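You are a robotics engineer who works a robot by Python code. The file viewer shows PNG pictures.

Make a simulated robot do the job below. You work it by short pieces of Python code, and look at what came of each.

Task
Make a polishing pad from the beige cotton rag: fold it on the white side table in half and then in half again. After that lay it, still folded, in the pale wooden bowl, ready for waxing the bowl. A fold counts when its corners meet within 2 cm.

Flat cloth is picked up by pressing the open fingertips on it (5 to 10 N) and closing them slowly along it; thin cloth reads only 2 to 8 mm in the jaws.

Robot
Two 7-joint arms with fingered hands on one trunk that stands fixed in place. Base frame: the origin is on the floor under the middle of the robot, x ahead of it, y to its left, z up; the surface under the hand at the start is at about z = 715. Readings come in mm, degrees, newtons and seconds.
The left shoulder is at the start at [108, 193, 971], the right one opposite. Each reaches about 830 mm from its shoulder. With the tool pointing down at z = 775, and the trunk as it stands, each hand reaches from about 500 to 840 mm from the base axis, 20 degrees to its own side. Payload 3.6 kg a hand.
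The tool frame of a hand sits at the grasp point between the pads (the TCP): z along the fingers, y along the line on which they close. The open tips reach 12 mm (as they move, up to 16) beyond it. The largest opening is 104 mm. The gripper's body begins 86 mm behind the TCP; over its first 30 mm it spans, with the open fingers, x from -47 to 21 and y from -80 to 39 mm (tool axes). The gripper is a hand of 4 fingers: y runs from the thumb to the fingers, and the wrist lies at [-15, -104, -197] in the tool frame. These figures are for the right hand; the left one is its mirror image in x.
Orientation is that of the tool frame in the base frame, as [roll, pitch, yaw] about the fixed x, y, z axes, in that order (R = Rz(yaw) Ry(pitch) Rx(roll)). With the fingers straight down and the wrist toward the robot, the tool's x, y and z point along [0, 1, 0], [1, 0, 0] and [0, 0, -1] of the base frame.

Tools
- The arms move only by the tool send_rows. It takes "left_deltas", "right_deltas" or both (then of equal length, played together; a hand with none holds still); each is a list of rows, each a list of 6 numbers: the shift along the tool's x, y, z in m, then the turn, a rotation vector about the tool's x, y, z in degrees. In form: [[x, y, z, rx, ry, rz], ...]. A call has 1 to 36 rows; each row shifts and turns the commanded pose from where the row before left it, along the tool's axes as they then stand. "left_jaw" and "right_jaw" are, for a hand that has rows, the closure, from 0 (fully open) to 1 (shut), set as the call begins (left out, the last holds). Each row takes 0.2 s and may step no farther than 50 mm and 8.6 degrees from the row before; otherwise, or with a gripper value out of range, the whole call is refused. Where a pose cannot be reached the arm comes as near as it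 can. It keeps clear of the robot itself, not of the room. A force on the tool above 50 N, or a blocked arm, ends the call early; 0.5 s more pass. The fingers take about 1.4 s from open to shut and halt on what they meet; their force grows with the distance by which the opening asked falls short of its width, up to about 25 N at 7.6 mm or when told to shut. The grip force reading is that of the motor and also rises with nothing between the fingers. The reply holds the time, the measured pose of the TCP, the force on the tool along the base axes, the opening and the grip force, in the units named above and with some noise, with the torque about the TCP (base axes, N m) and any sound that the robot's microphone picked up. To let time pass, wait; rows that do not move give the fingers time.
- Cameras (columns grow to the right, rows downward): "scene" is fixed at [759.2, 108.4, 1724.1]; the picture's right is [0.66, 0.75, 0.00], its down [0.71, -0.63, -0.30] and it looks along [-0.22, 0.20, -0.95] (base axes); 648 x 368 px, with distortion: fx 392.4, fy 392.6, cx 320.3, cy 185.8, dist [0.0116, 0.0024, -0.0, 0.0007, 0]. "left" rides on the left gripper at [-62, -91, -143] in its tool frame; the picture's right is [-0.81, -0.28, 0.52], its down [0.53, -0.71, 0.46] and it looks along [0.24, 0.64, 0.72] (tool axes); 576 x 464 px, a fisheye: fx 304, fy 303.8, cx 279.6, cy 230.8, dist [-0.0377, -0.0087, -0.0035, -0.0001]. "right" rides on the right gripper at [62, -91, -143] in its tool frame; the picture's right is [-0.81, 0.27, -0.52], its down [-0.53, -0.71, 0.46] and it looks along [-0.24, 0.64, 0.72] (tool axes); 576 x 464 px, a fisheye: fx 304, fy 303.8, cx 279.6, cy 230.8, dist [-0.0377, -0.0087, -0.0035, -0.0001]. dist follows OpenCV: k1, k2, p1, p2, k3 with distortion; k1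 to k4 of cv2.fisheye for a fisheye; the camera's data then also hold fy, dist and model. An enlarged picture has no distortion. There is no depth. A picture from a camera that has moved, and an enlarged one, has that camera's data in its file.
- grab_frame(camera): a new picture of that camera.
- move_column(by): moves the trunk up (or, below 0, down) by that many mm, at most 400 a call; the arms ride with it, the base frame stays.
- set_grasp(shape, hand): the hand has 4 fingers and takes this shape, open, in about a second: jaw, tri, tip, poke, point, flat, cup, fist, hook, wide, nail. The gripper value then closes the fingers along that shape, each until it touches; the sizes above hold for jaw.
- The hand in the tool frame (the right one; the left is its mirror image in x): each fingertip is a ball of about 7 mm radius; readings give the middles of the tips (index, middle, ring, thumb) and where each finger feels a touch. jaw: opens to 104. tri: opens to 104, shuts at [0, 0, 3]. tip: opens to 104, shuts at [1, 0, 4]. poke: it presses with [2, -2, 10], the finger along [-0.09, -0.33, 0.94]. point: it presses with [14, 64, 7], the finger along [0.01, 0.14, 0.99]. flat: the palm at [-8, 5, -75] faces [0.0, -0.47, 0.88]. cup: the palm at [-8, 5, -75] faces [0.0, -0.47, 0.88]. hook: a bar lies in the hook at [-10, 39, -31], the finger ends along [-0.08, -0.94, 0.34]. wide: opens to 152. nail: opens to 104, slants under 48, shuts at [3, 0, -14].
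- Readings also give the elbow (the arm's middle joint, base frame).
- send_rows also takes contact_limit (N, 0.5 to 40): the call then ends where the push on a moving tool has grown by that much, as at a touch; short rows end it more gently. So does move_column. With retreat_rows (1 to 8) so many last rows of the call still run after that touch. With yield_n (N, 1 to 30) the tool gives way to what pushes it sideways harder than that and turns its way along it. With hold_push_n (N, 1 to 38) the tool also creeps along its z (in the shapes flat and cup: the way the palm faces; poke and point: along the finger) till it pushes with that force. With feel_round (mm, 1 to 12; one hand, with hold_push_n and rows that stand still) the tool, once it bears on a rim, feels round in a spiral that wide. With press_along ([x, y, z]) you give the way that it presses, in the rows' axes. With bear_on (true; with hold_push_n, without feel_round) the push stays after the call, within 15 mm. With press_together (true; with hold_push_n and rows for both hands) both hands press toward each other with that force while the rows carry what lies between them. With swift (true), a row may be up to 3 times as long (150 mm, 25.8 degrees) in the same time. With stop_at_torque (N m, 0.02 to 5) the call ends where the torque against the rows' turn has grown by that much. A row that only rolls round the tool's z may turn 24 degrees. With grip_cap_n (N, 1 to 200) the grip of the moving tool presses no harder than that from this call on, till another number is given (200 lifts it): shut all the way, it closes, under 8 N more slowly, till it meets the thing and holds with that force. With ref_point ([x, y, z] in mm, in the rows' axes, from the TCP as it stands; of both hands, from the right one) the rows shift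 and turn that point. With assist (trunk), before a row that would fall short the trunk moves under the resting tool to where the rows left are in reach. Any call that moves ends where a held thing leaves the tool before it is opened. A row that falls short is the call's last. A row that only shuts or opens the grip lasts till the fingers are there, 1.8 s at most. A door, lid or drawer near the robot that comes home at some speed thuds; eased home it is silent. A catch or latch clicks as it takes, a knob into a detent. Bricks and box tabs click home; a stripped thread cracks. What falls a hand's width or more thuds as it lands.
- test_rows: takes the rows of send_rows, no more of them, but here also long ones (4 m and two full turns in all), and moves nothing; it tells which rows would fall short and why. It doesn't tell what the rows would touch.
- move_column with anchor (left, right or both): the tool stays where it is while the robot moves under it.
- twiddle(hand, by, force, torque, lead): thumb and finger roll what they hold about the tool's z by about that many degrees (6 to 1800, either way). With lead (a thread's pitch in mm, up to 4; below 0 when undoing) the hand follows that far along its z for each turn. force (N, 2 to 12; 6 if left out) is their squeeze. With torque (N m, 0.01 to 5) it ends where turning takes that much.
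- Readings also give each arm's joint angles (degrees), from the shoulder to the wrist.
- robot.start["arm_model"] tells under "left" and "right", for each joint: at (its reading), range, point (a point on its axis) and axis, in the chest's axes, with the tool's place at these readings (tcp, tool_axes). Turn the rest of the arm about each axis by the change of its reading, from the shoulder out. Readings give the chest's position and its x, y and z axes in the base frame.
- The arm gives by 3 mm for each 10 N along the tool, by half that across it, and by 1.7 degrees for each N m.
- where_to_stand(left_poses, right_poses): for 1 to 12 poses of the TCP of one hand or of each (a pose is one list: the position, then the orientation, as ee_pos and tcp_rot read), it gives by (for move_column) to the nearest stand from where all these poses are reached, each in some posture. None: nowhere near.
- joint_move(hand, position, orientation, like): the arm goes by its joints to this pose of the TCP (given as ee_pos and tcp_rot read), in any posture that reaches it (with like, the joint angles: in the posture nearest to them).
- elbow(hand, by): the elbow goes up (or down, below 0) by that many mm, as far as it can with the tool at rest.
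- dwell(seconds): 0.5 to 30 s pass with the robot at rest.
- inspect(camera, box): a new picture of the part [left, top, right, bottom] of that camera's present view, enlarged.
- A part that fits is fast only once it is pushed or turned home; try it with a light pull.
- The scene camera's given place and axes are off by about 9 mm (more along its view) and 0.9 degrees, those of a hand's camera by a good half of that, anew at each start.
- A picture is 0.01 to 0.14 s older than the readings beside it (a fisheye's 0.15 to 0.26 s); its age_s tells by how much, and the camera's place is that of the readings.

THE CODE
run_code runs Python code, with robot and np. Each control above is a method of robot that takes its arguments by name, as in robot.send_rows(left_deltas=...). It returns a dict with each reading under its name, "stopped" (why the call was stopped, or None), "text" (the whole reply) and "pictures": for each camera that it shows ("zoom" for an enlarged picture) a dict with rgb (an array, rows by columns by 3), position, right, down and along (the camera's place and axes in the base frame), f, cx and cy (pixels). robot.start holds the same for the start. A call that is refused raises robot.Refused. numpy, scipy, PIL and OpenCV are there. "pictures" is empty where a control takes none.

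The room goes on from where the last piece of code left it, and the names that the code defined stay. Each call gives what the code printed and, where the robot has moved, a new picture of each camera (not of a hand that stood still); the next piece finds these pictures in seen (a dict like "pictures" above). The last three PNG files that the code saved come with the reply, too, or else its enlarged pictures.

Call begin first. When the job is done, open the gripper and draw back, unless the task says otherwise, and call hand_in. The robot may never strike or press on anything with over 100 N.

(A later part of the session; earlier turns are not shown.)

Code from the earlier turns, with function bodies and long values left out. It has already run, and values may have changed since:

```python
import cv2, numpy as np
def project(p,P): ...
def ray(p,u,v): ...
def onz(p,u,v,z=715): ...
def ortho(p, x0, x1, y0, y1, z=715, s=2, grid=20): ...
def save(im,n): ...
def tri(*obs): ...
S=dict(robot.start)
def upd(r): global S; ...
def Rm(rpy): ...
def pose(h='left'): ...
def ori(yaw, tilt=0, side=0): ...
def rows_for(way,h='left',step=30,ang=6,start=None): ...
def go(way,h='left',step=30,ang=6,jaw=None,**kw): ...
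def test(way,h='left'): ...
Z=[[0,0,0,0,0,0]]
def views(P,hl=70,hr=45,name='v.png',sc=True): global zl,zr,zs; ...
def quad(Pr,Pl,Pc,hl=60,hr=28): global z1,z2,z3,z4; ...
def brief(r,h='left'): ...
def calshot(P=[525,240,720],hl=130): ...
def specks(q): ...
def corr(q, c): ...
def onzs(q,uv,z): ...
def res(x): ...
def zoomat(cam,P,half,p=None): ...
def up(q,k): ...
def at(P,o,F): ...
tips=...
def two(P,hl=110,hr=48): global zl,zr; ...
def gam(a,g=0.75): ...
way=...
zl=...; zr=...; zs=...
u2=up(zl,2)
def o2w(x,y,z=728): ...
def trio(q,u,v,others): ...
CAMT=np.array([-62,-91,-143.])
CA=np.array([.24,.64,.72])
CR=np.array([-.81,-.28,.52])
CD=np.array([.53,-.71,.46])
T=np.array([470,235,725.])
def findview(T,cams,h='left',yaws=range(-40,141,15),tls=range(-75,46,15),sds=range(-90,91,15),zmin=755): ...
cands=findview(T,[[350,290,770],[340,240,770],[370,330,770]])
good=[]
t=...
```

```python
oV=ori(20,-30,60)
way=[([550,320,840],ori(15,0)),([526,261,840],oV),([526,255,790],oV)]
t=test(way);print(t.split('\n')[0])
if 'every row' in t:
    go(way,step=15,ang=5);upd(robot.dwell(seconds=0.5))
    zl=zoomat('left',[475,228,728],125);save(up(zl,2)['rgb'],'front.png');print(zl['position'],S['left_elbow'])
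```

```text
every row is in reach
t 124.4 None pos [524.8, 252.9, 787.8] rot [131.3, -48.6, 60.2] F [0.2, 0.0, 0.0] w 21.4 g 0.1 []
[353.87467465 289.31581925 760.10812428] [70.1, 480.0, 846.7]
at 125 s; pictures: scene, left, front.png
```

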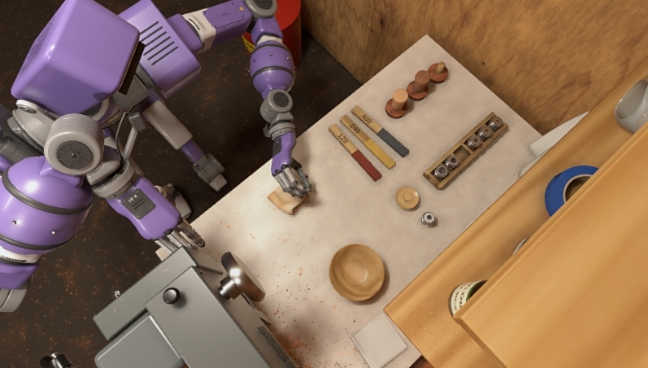

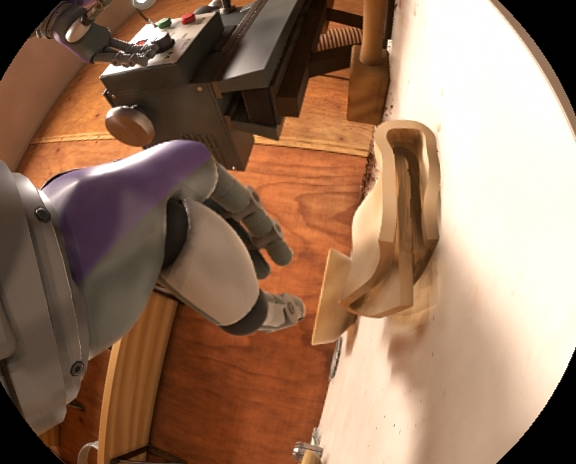

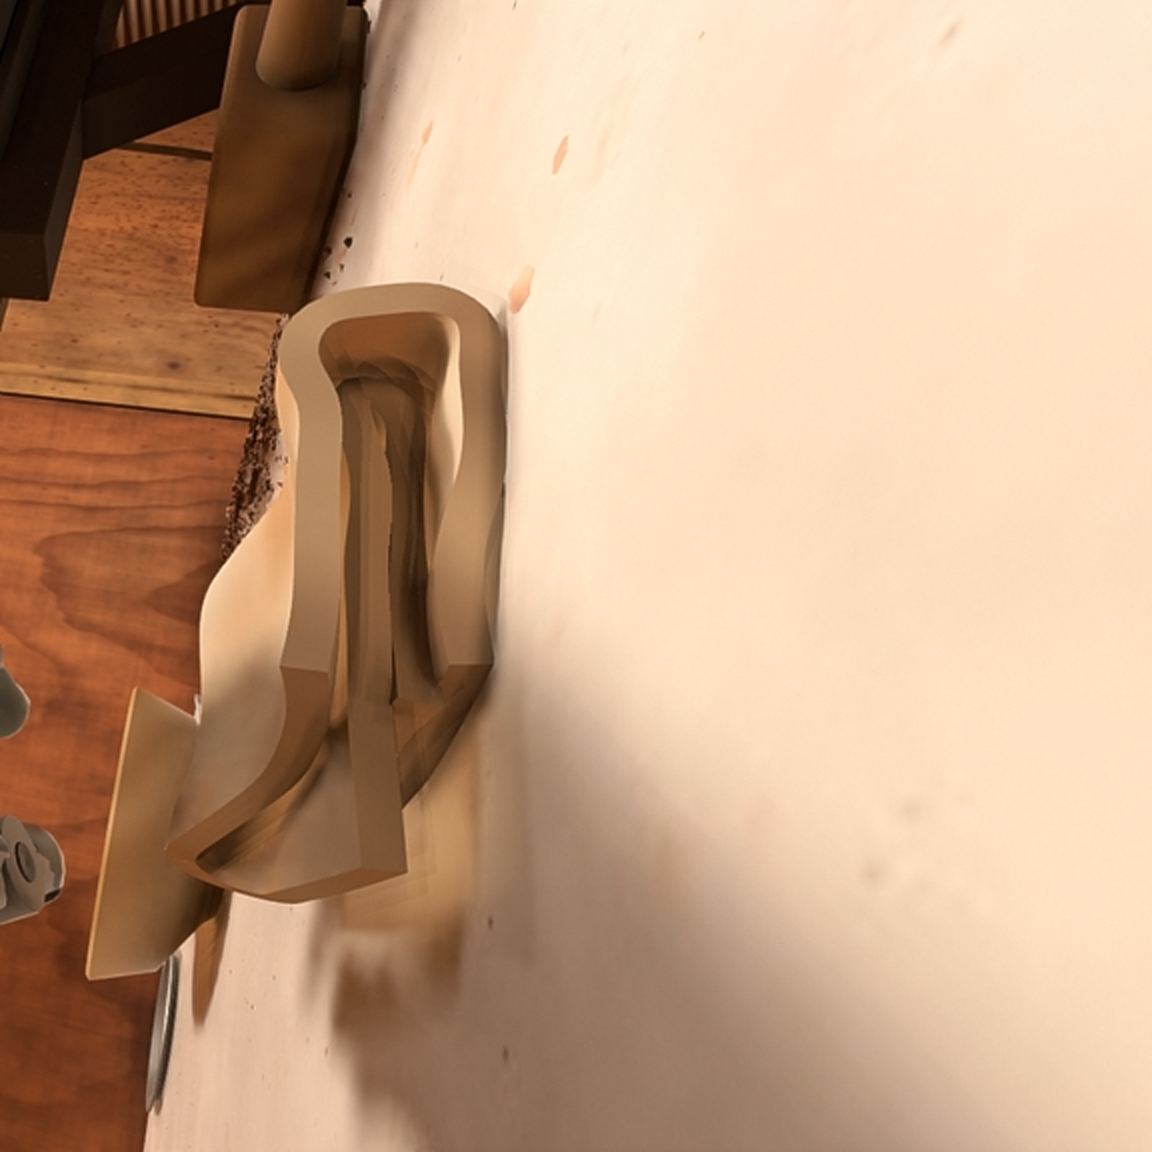

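```python
def elev(p,x,y0,y1,z0=705,z1=765,s=10,grid=10):
    ys=y1-np.arange(int((y1-y0)*s))/s;zs_=z1-np.arange(int((z1-z0)*s))/s
    Y,Zz=np.meshgrid(ys,zs_);uv=project(p,np.stack([np.full_like(Y,x),Y,Zz],-1)).astype(np.float32)
    im=gam(cv2.remap(np.ascontiguousarray(p['rgb']),uv[...,0],uv[...,1],cv2.INTER_CUBIC));ov=im.copy()
    for y in range(int(np.ceil(y0/grid)*grid),int(y1),grid):
        cv2.line(ov,(int((y1-y)*s),0),(int((y1-y)*s),im.shape[0]),(0,0,255),1)
    for z_ in range(int(np.ceil(z0/grid)*grid),int(z1),grid):
        cv2.line(ov,(0,int((z1-z_)*s)),(im.shape[1],int((z1-z_)*s)),(0,0,255),1)
    im=cv2.addWeighted(im,.85,ov,.15,0)
    for y in range(int(np.ceil(y0/grid)*grid),int(y1),grid):cv2.putText(im,str(y),(int((y1-y)*s),12),0,.45,(0,0,200),1)
    for z_ in range(int(np.ceil(z0/grid)*grid),int(z1),grid):cv2.putText(im,str(z_),(0,int((z1-z_)*s)),0,.45,(0,0,200),1)
    return im
zf=zoomat('left',[475,228,728],105)
save(np.vstack([elev(zf,464,160,290),elev(zf,474,160,290)]),'e.png')
```

```text
at 125 s; pictures: e.png
```

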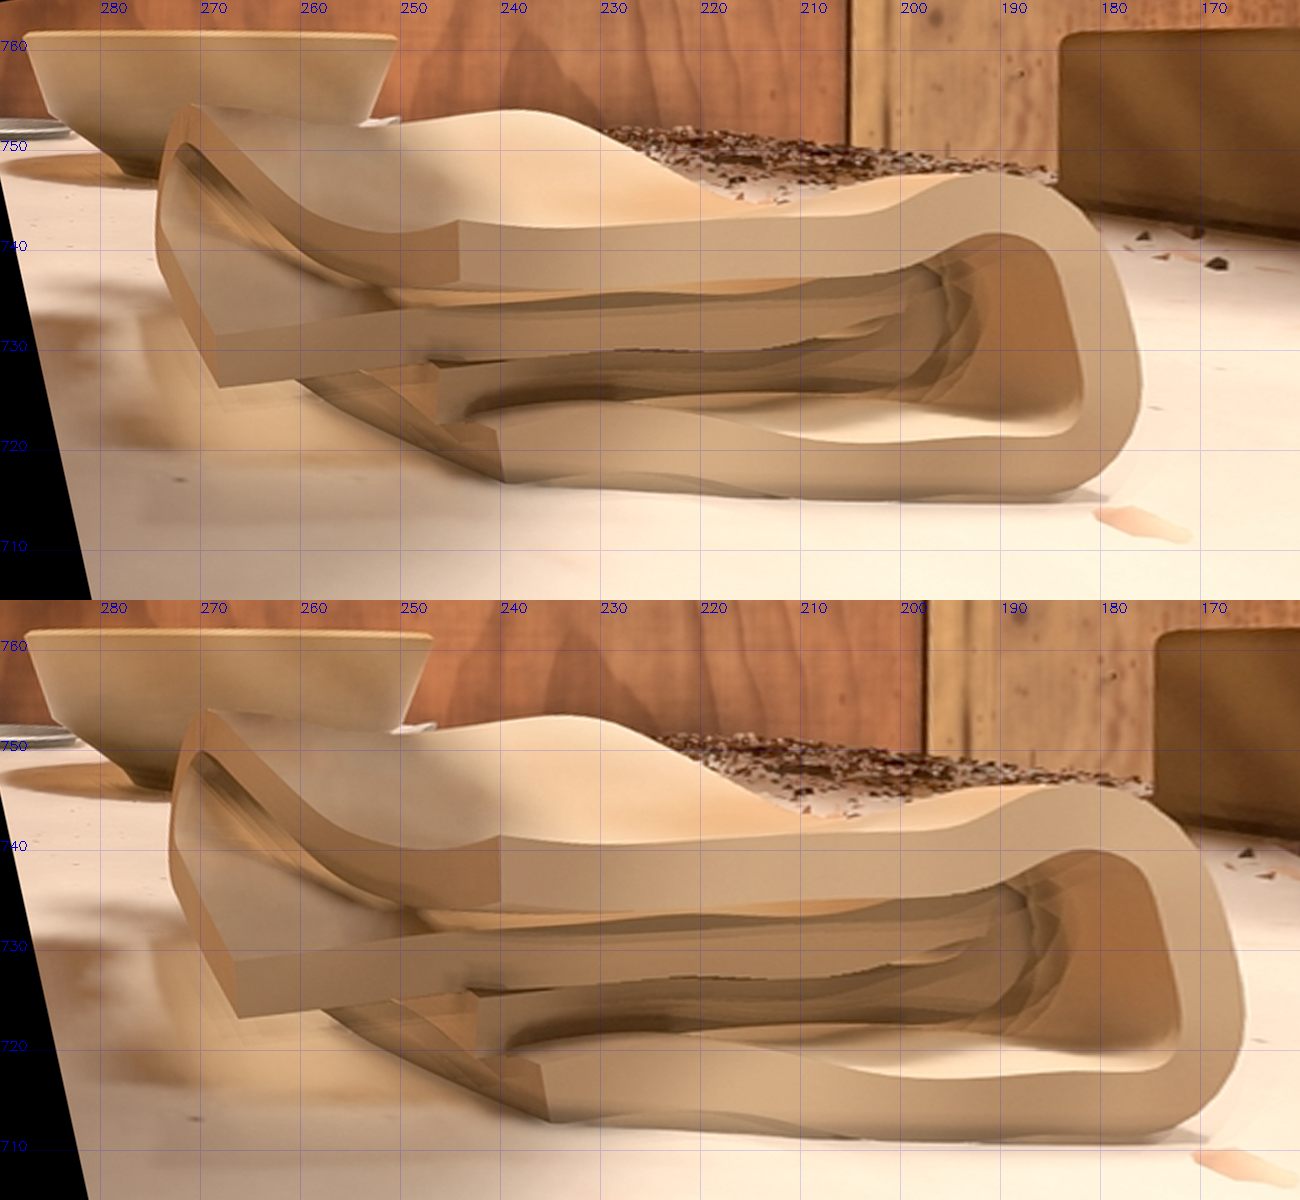

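```python
way=[([526,261,840],oV),([520,260,830],ori(10,0)),([481,222,775],ori(2))]
t=test(way+[([481,222,730],ori(2))]);print(t.split('\n')[0])
if 'every row' in t:
    go(way,step=15,ang=5,jaw=0.0)
    go([([481,222,752],ori(2))],step=5)
    print(tips())
    r=go([([481,222,729.5],ori(2))],step=3,contact_limit=2);print(tips())
    views([490,225,728],125,45,'v1.png')
```

```text
every row is in reach
t 130.2 None pos [482.1, 224.1, 776.4] rot [-179.9, -0.2, 2.3] F [-0.2, 0.4, -0.7] w 102.0 g 0.1 []
t 131.7 None pos [481.6, 221.3, 753.2] rot [179.9, 0.4, 1.8] F [0.2, -0.5, -0.4] w 102.0 g 0.0 []
[[477.4 162.8 750.1]
 [494.6 162.9 749. ]
 [511.7 162.  751.9]
 [479.7 281.6 751.6]]
t 133.8 None pos [479.8, 222.9, 728.0] rot [179.8, -0.4, 1.9] F [-0.1, -0.6, -0.7] w 102.0 g 0.1 []
[[475.8 164.4 725. ]
 [493.  164.5 724.1]
 [510.  163.7 727.2]
 [477.8 283.2 726.3]]
at 134 s; pictures: scene, left, v1.png
```

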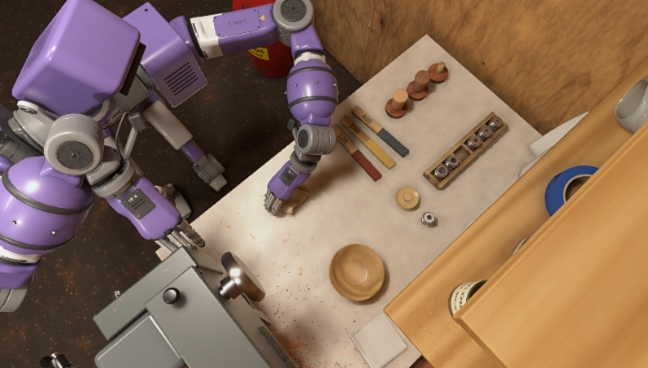

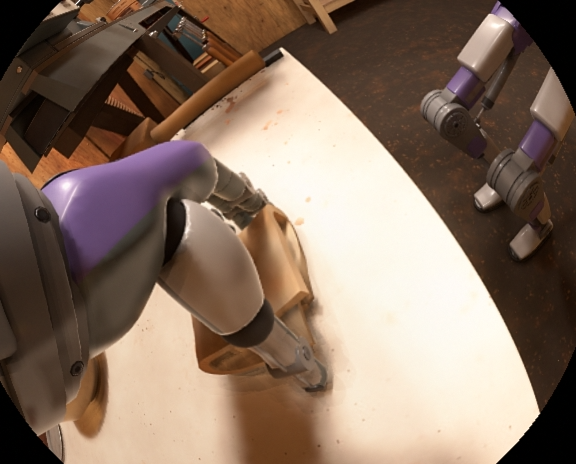

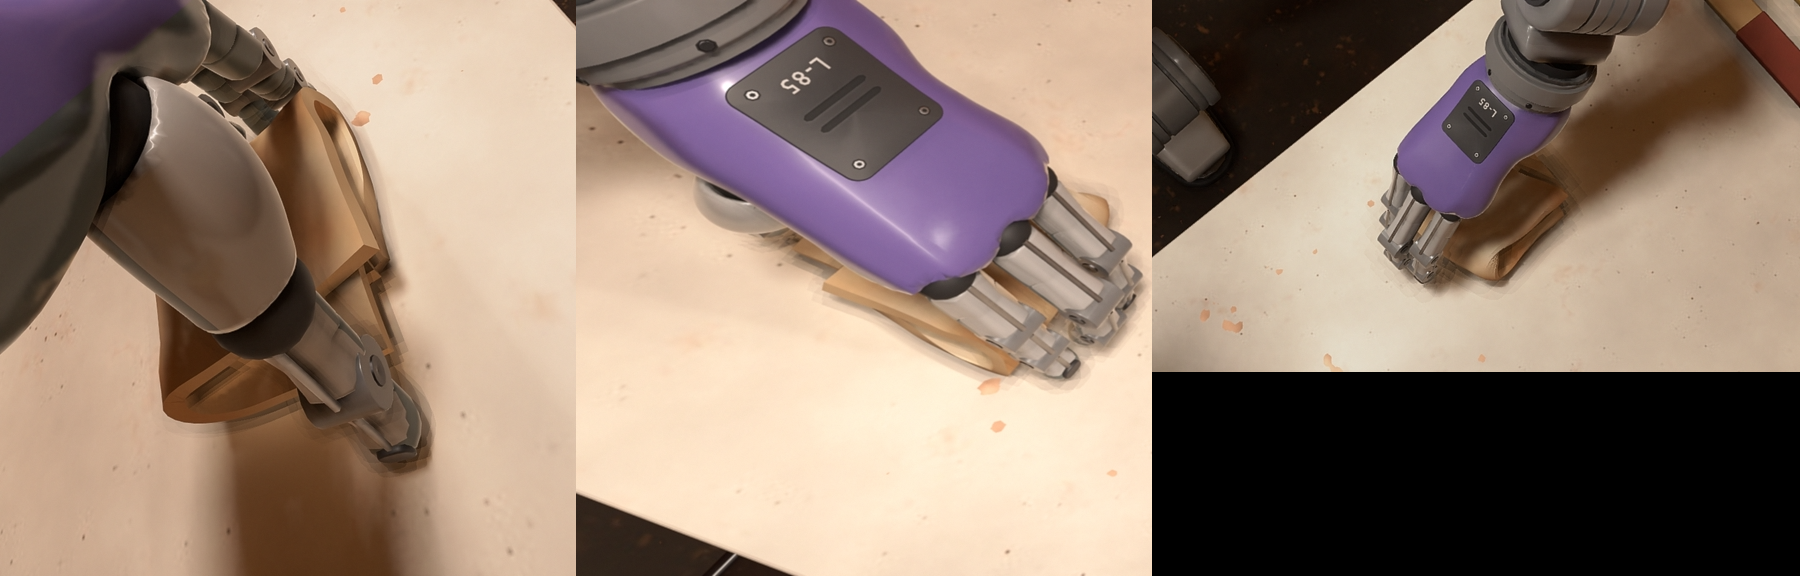

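```python
go([([483,222,730.5],ori(2))],step=2)
I=[]
for j in [0.12,0.22,0.30]:
    r=upd(robot.send_rows(left_deltas=Z*4,left_jaw=j));brief(r);print(tips().tolist())
    zl=zoomat('left',[472,232,730],90);zr=zoomat('right',[472,222,730],30)
    I.append(np.vstack([gam(cv2.resize(zl['rgb'],(576,576))),gam(cv2.resize(zr['rgb'],(576,576)))]))
save(np.hstack(I),'v.png')
```

```text
t 134.6 None pos [484.0, 223.1, 730.3] rot [-179.9, -0.1, 2.4] F [0.4, -0.3, 0.2] w 102.0 g 0.0 []
t 135.8 None pos [484.0, 223.0, 730.4] rot [-179.9, -0.2, 2.4] F [-0.1, -1.0, -0.3] w 90.1 g 0.2 []
[[480.0, 170.2, 726.1], [497.2, 170.5, 726.3], [514.7, 170.8, 729.2], [481.4, 277.7, 727.9]]
t 137.1 None pos [484.0, 223.0, 730.4] rot [-179.9, -0.2, 2.4] F [0.2, 0.0, 0.7] w 72.6 g 1.2 []
[[479.7, 180.8, 726.5], [496.9, 179.1, 726.3], [512.3, 184.2, 729.0], [482.8, 263.7, 726.3]]
t 138.2 None pos [484.0, 223.0, 730.3] rot [-179.9, -0.2, 2.4] F [0.6, -0.5, 0.4] w 71.6 g 0.0 []
[[479.8, 178.7, 726.2], [496.9, 179.1, 726.2], [512.0, 180.4, 728.5], [481.9, 267.7, 726.9]]
at 138 s; pictures: scene, left, v.png
```

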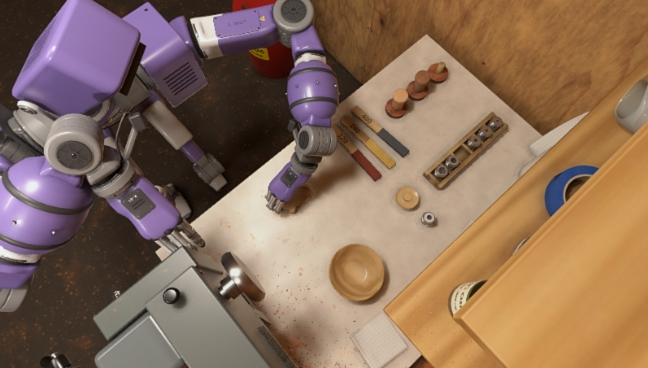

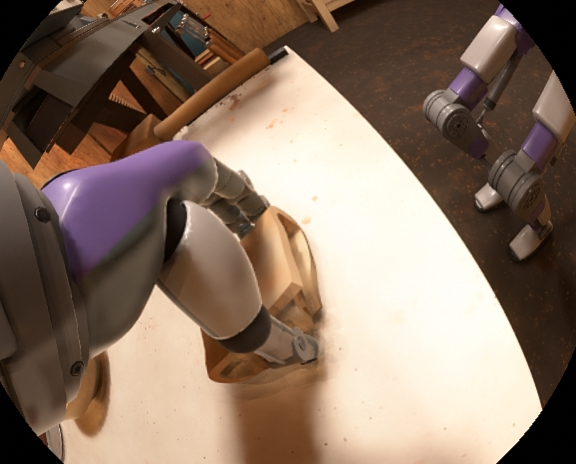

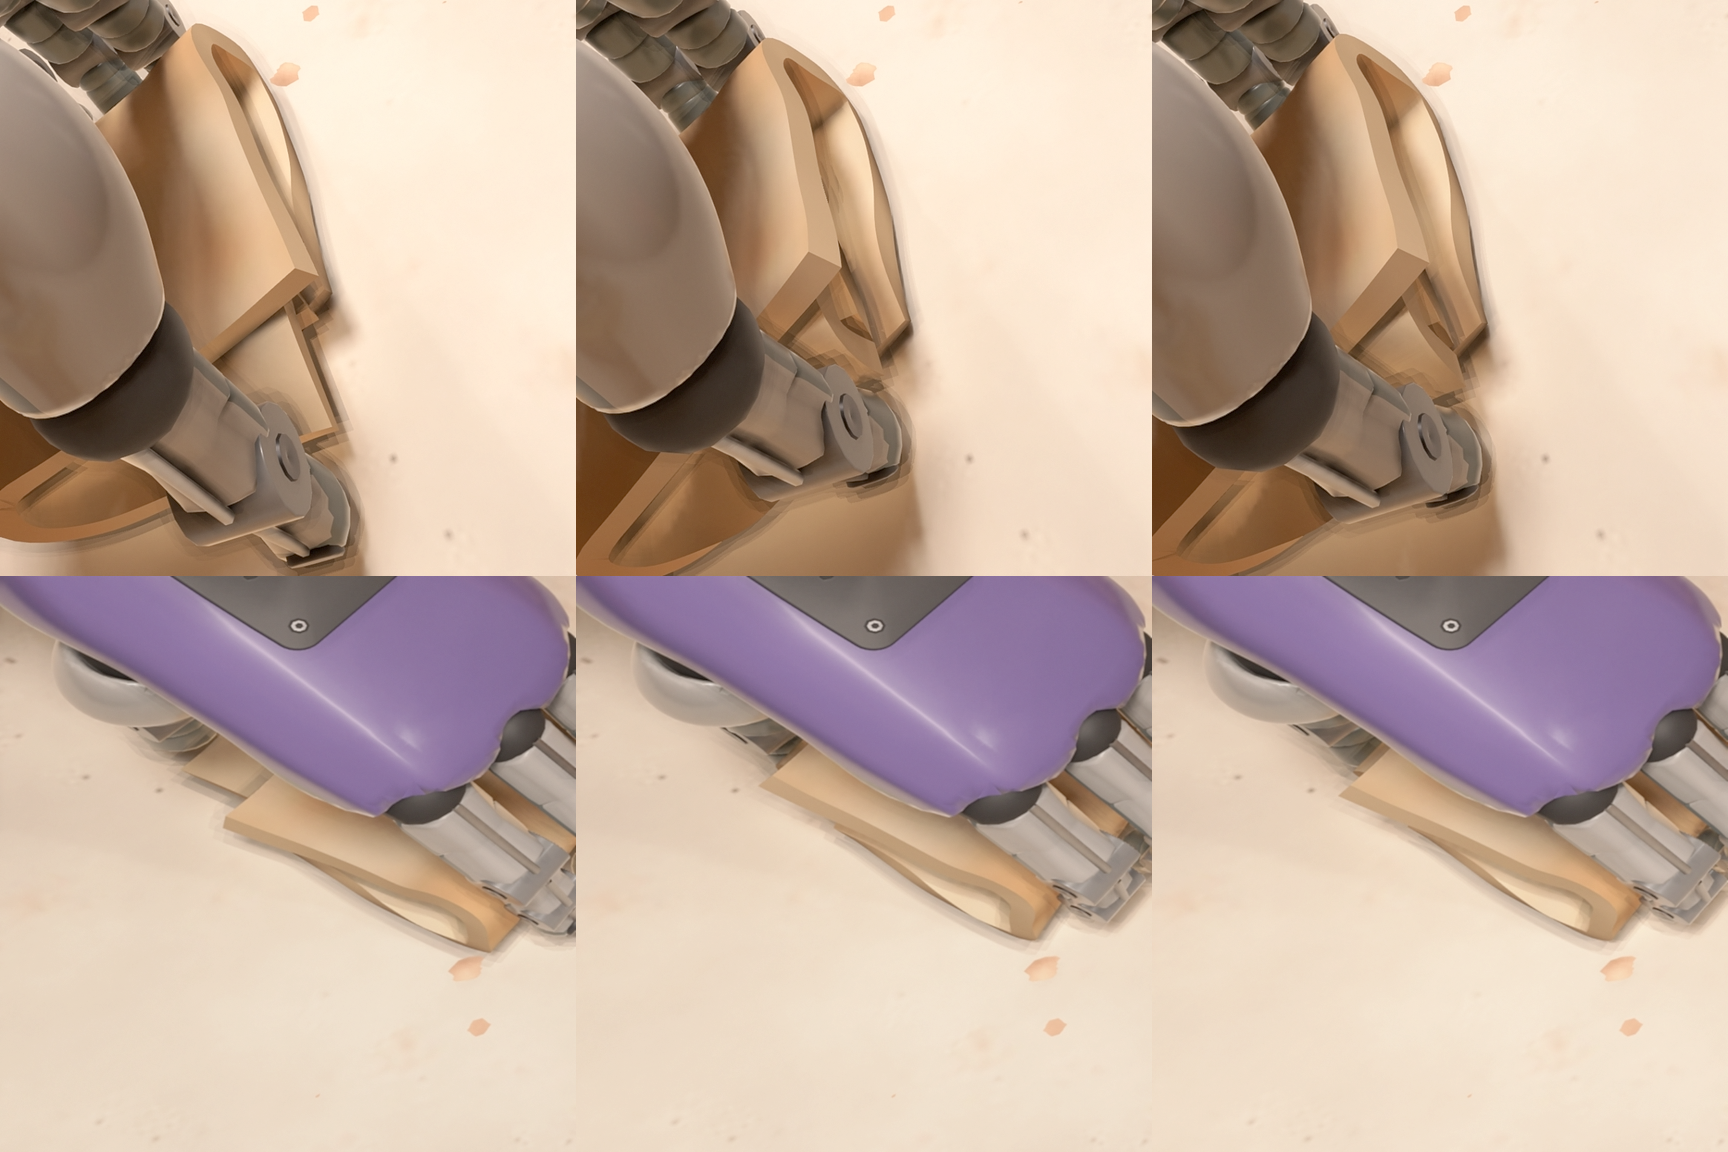

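```python
I=[]
for j in [0.38,0.05]:
    r=upd(robot.send_rows(left_deltas=Z*4,left_jaw=j));brief(r);print(tips().tolist())
    zl=zoomat('left',[472,232,730],90)
    I.append(gam(cv2.resize(zl['rgb'],(576,576))))
save(np.hstack(I),'v.png')
def frontview(dx=0,dy=0,name='e.png'):
    global zf,zr,zs
    p,R=pose()
    way=[(p+[0,0,max(0,790-p[2])],None),([520+dx,260+dy,835],ori(15,0)),([526+dx,261+dy,835],oV),([526+dx,250+dy,790],oV)]
    t=test(way)
    if 'every row' not in t: print(t);return
    go(way,step=15,ang=5);upd(robot.dwell(seconds=0.5))
    zf=zoomat('left',[475+dx,228+dy,728],110)
    save(np.vstack([elev(zf,465+dx,160+dy,290+dy),elev(zf,474+dx,160+dy,290+dy)]),name)
frontview()
```

```text
t 139.7 None pos [484.0, 222.9, 730.4] rot [-179.9, -0.2, 2.4] F [-1.0, -0.3, 0.4] w 44.7 g 0.9 []
[[479.0, 193.1, 726.8], [496.1, 191.8, 727.2], [512.3, 200.0, 729.6], [483.0, 251.9, 727.7]]
t 141.2 None pos [483.9, 223.0, 730.3] rot [-179.9, -0.2, 2.4] F [-0.1, 0.3, 1.0] w 95.5 g 0.1 []
[[479.9, 166.5, 726.4], [497.0, 168.1, 726.5], [513.4, 167.2, 730.8], [481.8, 279.9, 728.2]]
t 147.1 None pos [526.0, 248.5, 788.8] rot [131.5, -48.2, 60.4] F [-0.1, 0.4, 0.8] w 95.5 g 0.1 []
at 148 s; pictures: scene, left, v.png, e.png
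```

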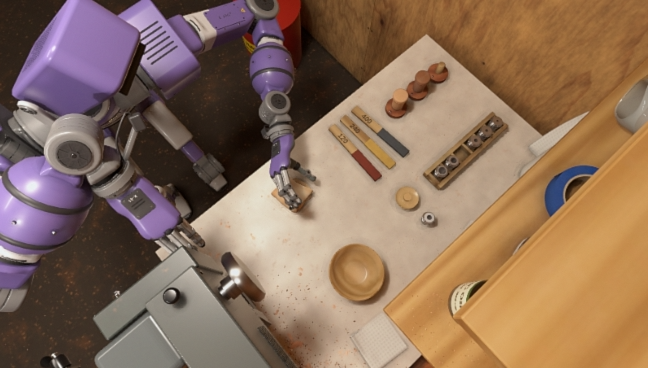

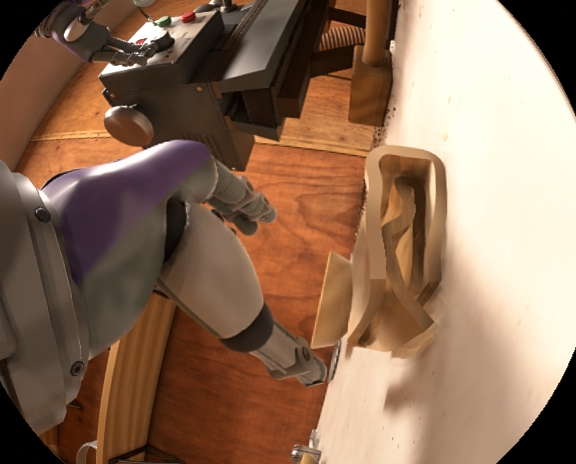

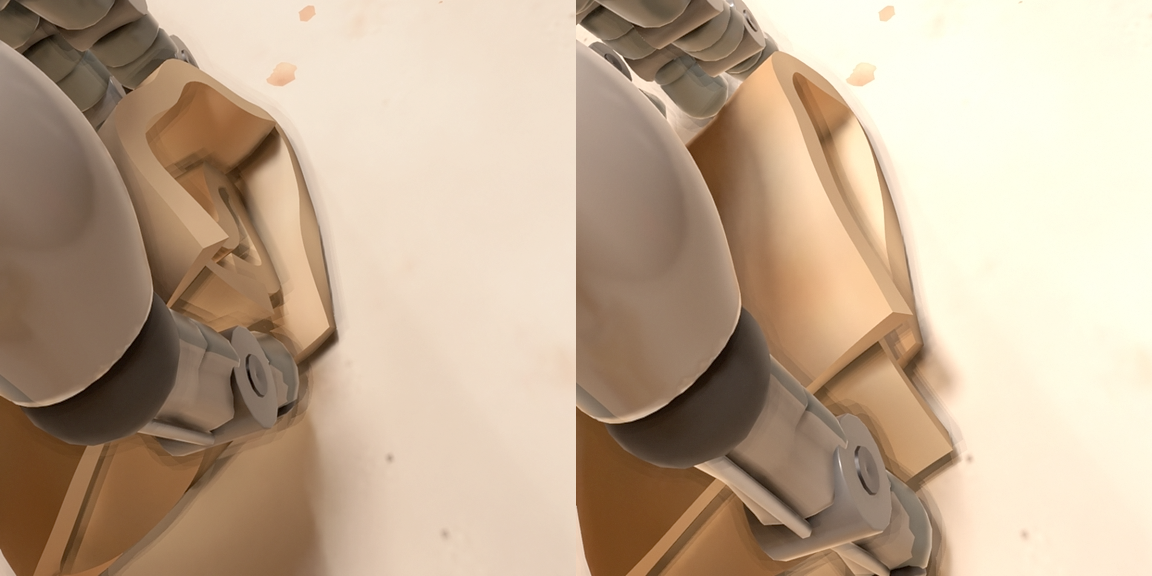

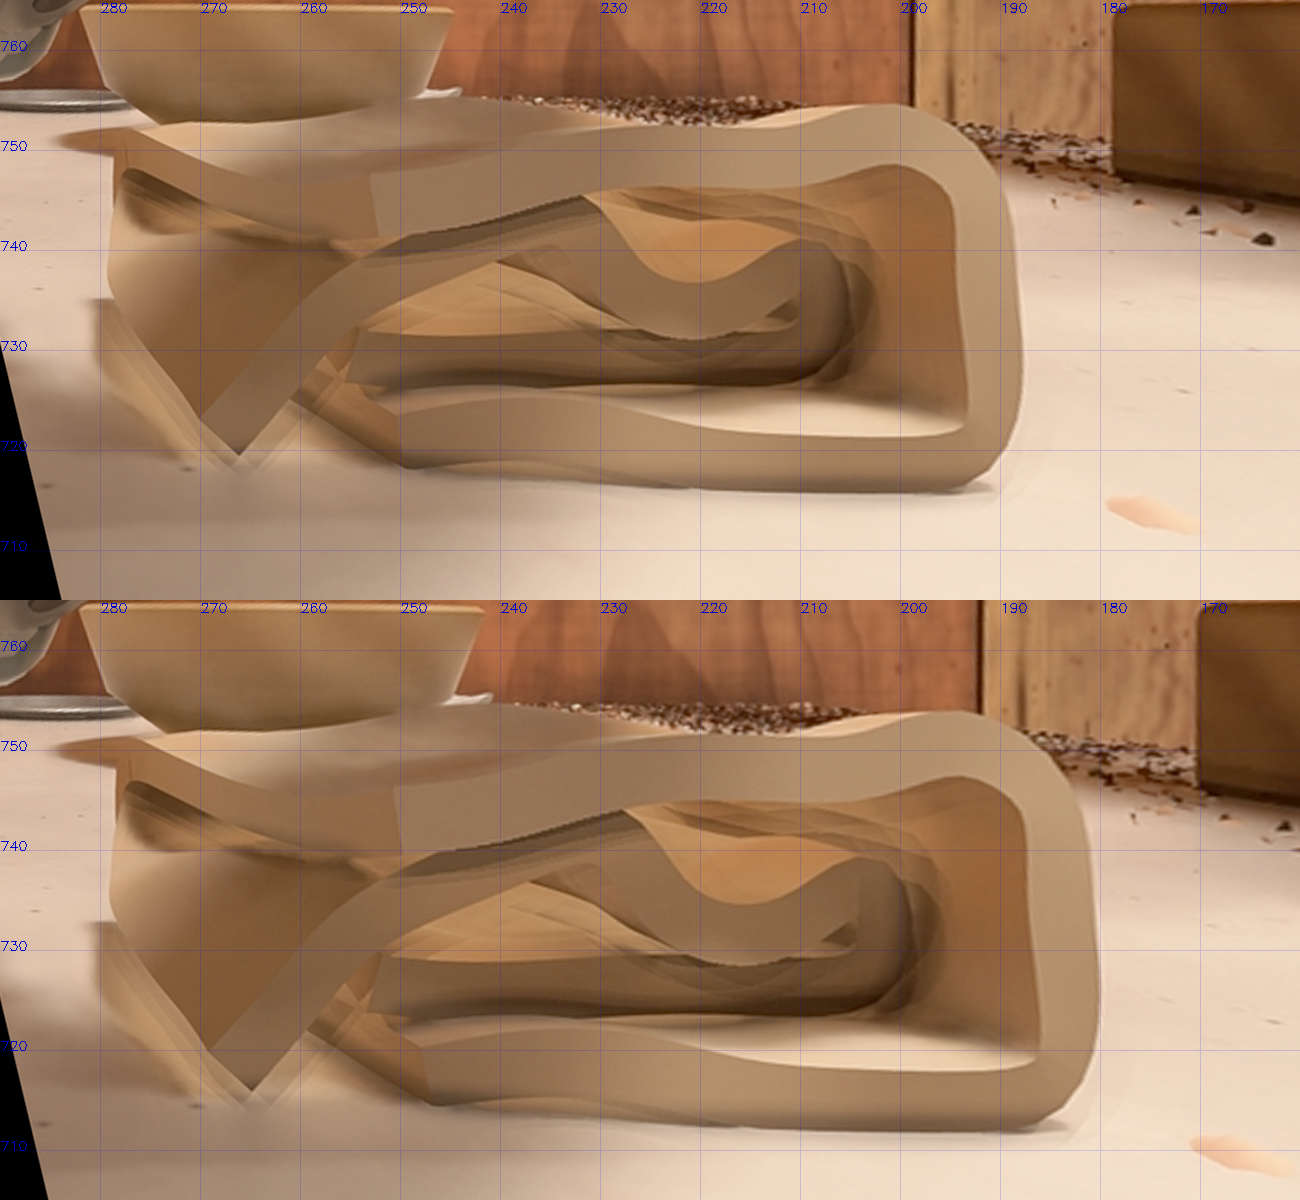

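```python
def sideview(dx=0,dy=0):
    global zl,zr,zs
    p,R=pose()
    way=[(p+[0,0,max(0,835-p[2])],None),([550+dx,280+dy,830],ori(15,0)),([585+dx,320+dy,782],ori(10,-38))]
    t=test(way)
    if 'every row' not in t: print(t);return
    go(way,step=15,ang=5,jaw=0.7);upd(robot.dwell(seconds=0.5))
    zl=zoomat('left',[503+dx,250+dy,728],65);zr=zoomat('right',[503+dx,228+dy,725],35);zs=zoomat('scene',[503+dx,228+dy,725],31)
def elevy(p,y,x0,x1,z0=705,z1=765,s=10,grid=10):
    xs=x1-np.arange(int((x1-x0)*s))/s;zs_=z1-np.arange(int((z1-z0)*s))/s
    X,Zz=np.meshgrid(xs,zs_);uv=project(p,np.stack([X,np.full_like(X,y),Zz],-1)).astype(np.float32)
    im=gam(cv2.remap(np.ascontiguousarray(p['rgb']),uv[...,0],uv[...,1],cv2.INTER_CUBIC));ov=im.copy()
    for x in range(int(np.ceil(x0/grid)*grid),int(x1),grid):cv2.line(ov,(int((x1-x)*s),0),(int((x1-x)*s),im.shape[0]),(0,0,255),1)
    for z_ in range(int(np.ceil(z0/grid)*grid),int(z1),grid):cv2.line(ov,(0,int((z1-z_)*s)),(im.shape[1],int((z1-z_)*s)),(0,0,255),1)
    im=cv2.addWeighted(im,.85,ov,.15,0)
    for x in range(int(np.ceil(x0/grid)*grid),int(x1),grid):cv2.putText(im,str(x),(int((x1-x)*s),12),0,.45,(0,0,200),1)
    for z_ in range(int(np.ceil(z0/grid)*grid),int(z1),grid):cv2.putText(im,str(z_),(0,int((z1-z_)*s)),0,.45,(0,0,200),1)
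    return im
sideview()
save(elevy(zl,273,445,565,z1=775),'e.png')
save(np.hstack([ortho(q,440,570,170,300,z=735,s=5,grid=10) for q in (zr,zs)]),'o.png')
```

```text
t 153.2 None pos [586.0, 319.1, 781.9] rot [141.7, -0.3, 9.7] F [-0.2, 0.7, 0.2] w 32.1 g 0.0 []
at 154 s; pictures: scene, left, e.png, o.png
```

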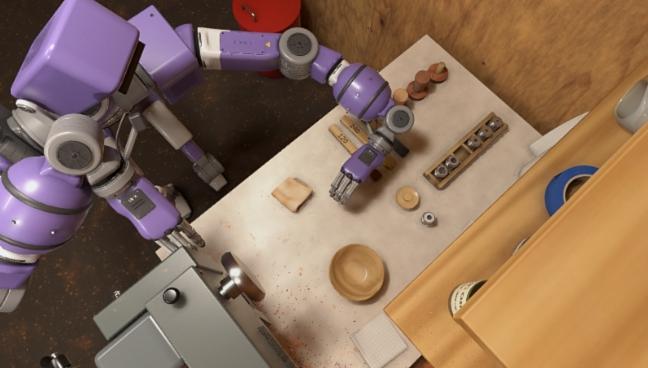

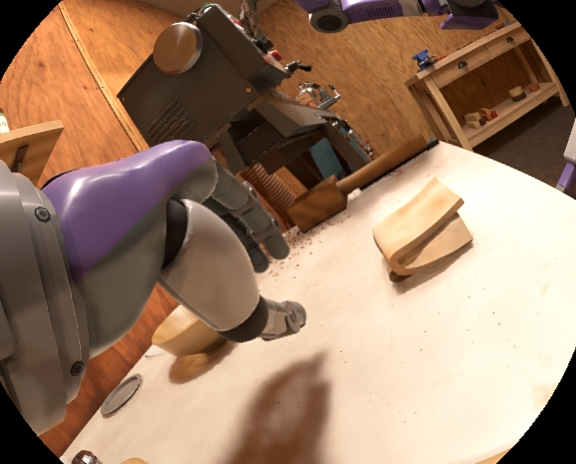

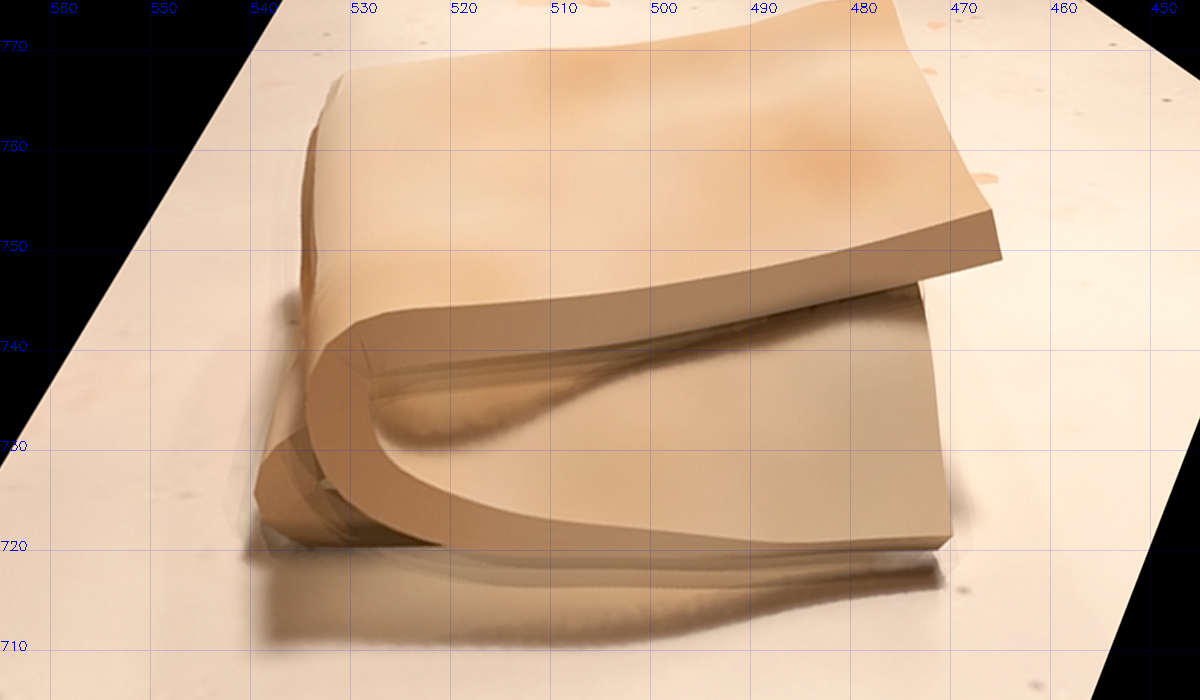

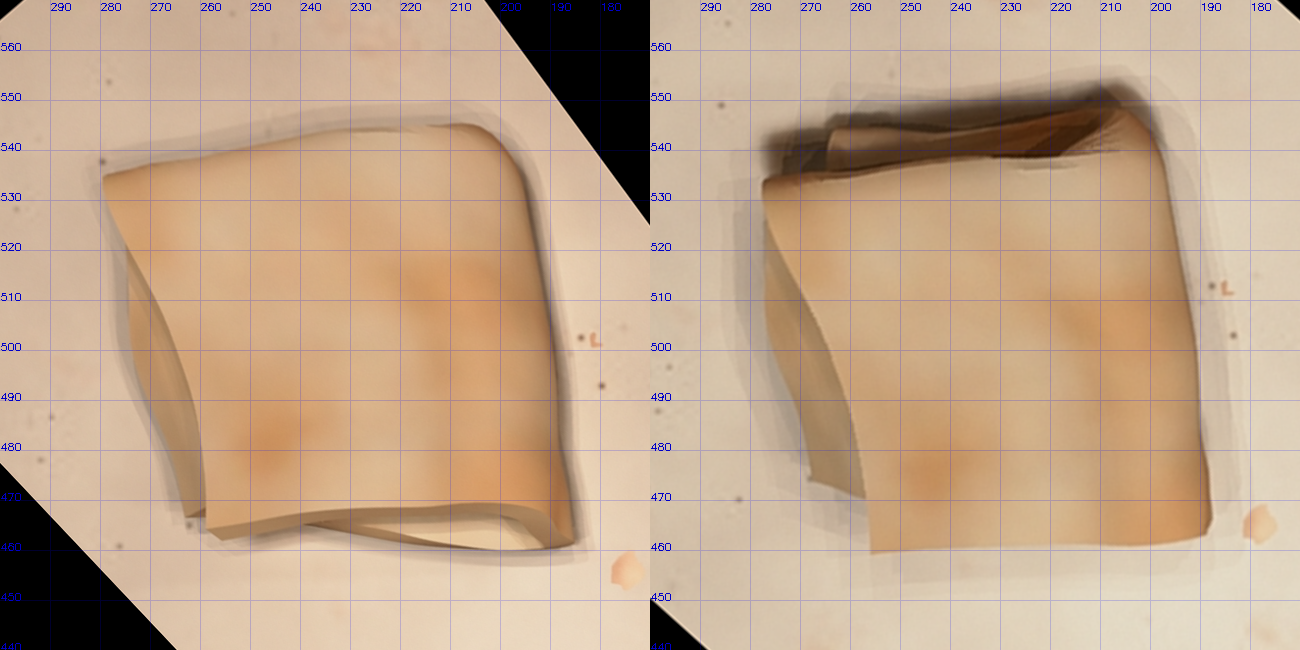

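```python
o=ori(9,-35);TH=[0,-18.5,3]
way=[at([530,310,775],o,TH),at([513,292,745],o,TH),at([513,290,732],o,TH)]
arc=[at([517,268,731],o,TH),([520,245,765],ori(9,-25)),([524,215,786],ori(9,-5)),([528,185,790],ori(9,15)),([532,150,772],ori(9,30))]
t=test(way+arc);print(t.split('\n')[0])
if 'every row' in t:
    go(way[:2],step=10,ang=4,jaw=0.78)
    r=go(way[2:],step=3,contact_limit=2);print(tips())
    a=two([510,260,735],110,45)
    r=go([at([517,268,731],o,TH)],step=2.5,contact_limit=3);print(tips())
    b=two([510,250,735],110,45)
    save(gam(np.vstack([a,b])),'v.png')
```

```text
every row is in reach
t 156.0 None pos [514.4, 278.1, 758.0] rot [145.0, 0.2, 9.1] F [0.1, 0.1, -0.2] w 22.6 g 0.0 []
t 157.5 None pos [515.8, 277.1, 746.8] rot [145.8, 0.1, 9.2] F [-0.4, -0.1, -0.4] w 22.6 g 0.1 []
[[513.1 258.9 753.6]
 [529.5 262.3 753.7]
 [545.3 266.  756.3]
 [513.7 291.  733.8]]
t 160.0 None pos [518.7, 254.1, 744.3] rot [145.7, 0.0, 8.7] F [-0.1, -0.1, 0.0] w 22.6 g 0.0 []
[[515.8 236.  751.1]
 [532.2 239.2 751.3]
 [548.  242.8 753.9]
 [516.8 267.9 731.3]]
at 160 s; pictures: scene, left, v.png
```

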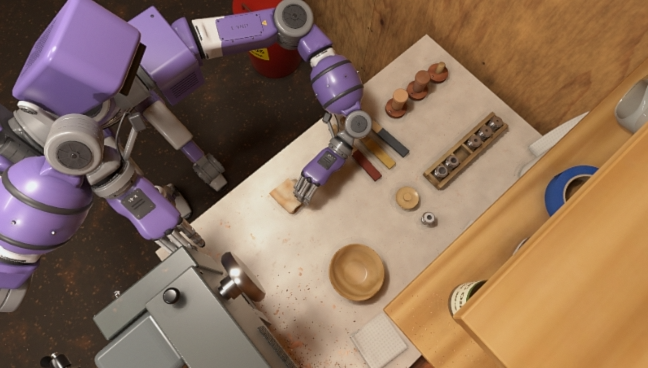

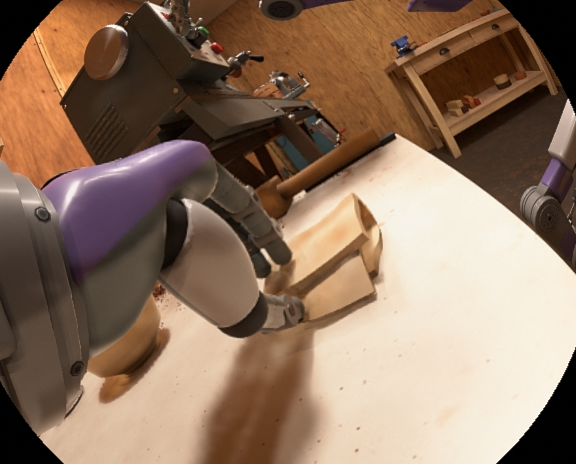

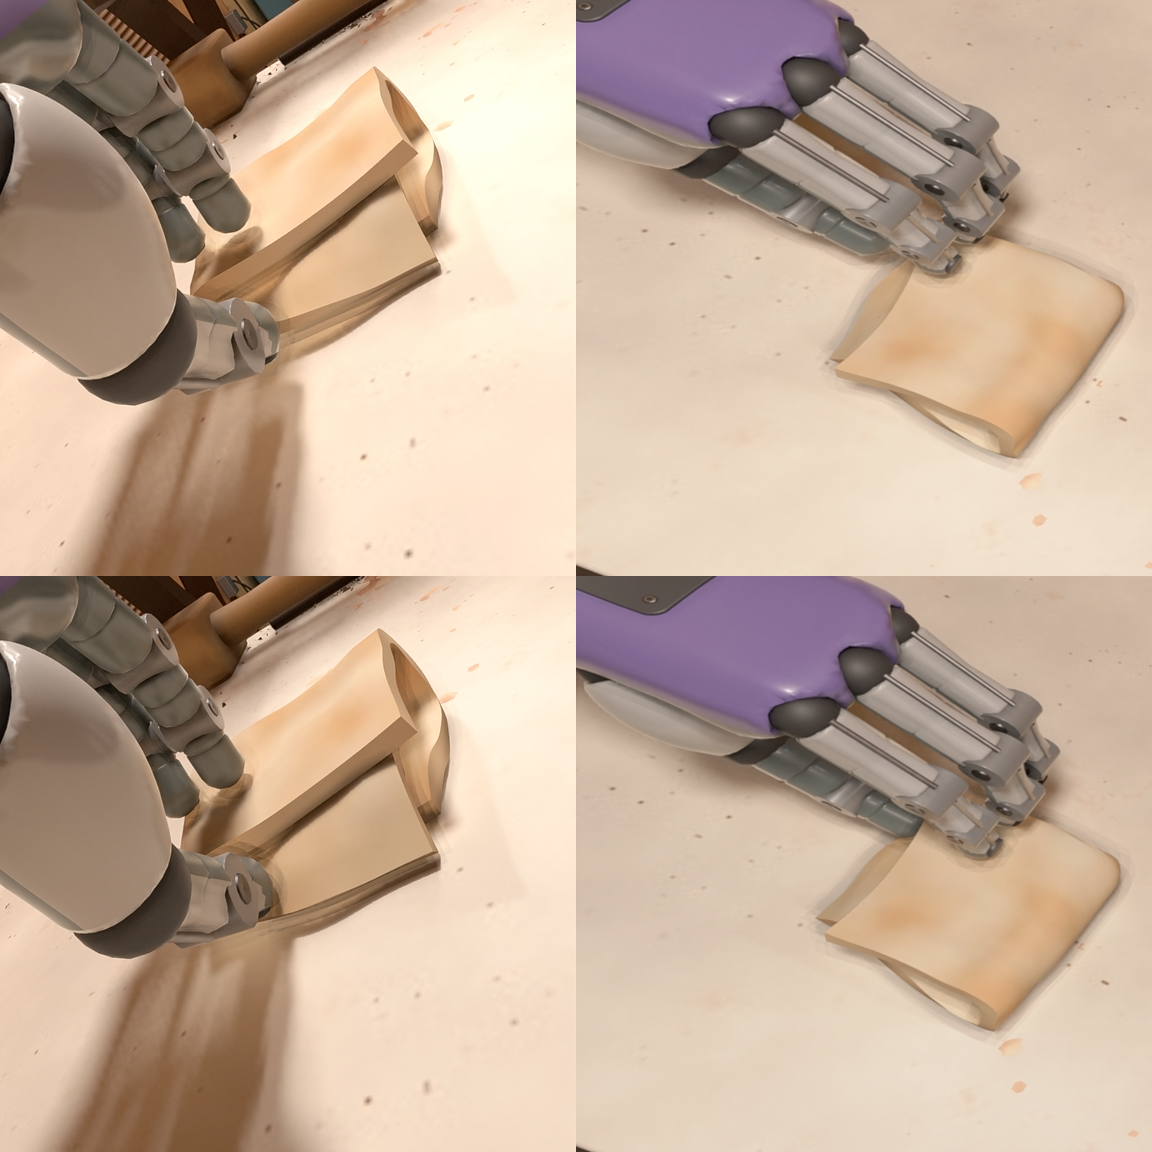

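```python
r=upd(robot.send_rows(left_deltas=Z*12,left_jaw=1.0,grip_cap_n=7));brief(r);print(r['left_fingertips'])
a=two([510,245,735],110,45)
p,R=pose()
r=go([(p+[0,-6,18],ori(9,-28))],step=3,ang=2);print(r['left_fingertips'])
b=two([510,240,740],110,45)
save(gam(np.vstack([a,b])),'v.png')
```

```text
t 162.7 None pos [518.6, 254.2, 744.4] rot [145.7, 0.0, 8.7] F [1.0, -0.5, -0.6] w 0.0 g 7.2 []
[[-6.7, 0.9, 3.9], [10.8, -0.1, 4.2], [27.4, -0.3, 1.0], [-0.8, -12.9, 3.6]]
t 164.3 None pos [520.1, 252.0, 762.3] rot [150.4, -0.2, 9.2] F [1.3, -0.1, 0.1] w 0.0 g 6.9 []
[[-6.7, 0.9, 3.9], [10.8, -0.1, 4.2], [27.4, -0.3, 1.0], [-0.8, -12.9, 3.6]]
at 164 s; pictures: scene, left, v.png
```

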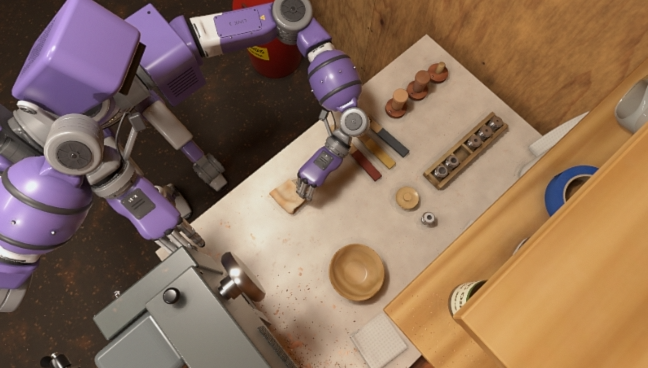

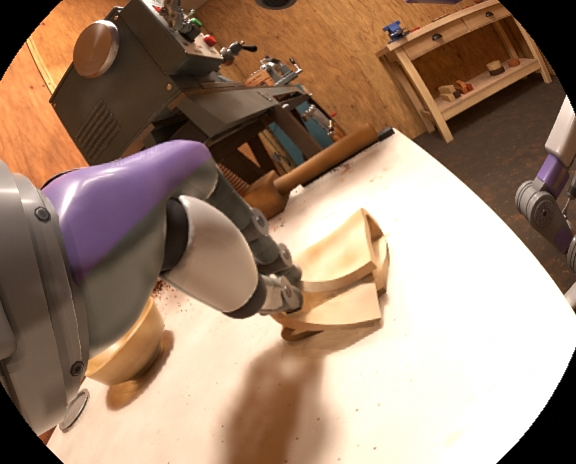

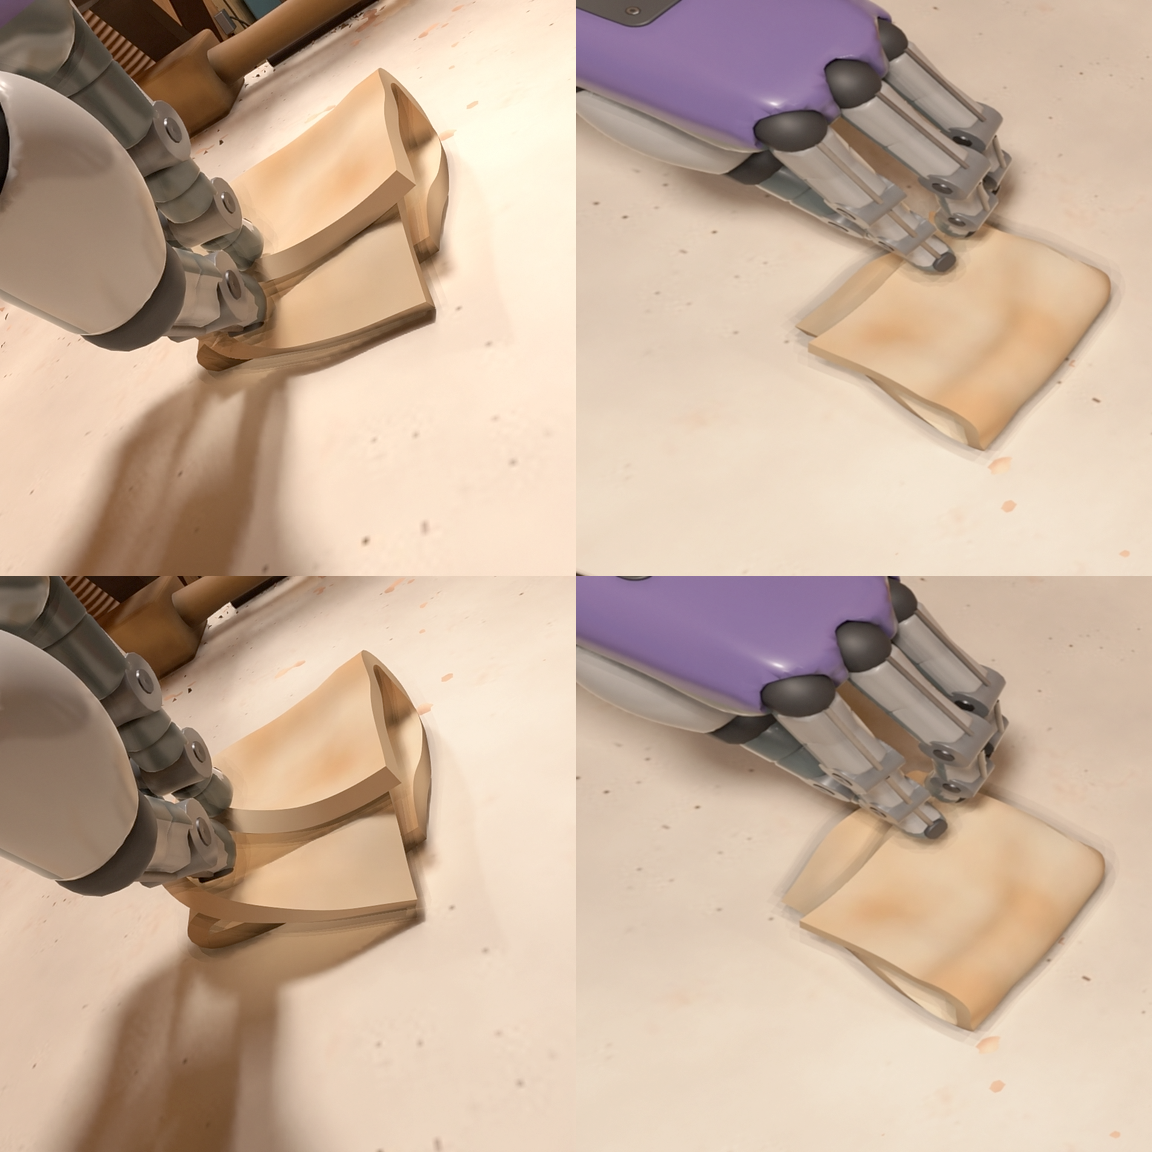

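```python
r=go([([522,240,778],ori(9,-15)),([524,222,789],ori(9,0))],step=3,ang=2)
a=two([505,225,745],120,50)
r=go([([527,198,792],ori(9,15))],step=3,ang=2)
b=two([505,215,745],120,50)
save(gam(np.vstack([a,b])),'v.png')
```

```text
t 167.9 None pos [524.9, 219.4, 788.3] rot [180.0, -0.3, 9.1] F [0.3, -0.3, 0.0] w 0.0 g 6.9 []
t 170.3 None pos [525.7, 198.1, 791.3] rot [-164.7, 0.2, 9.1] F [-0.1, -0.1, -0.4] w 0.0 g 7.3 []
at 172 s; pictures: scene, left, v.png
```

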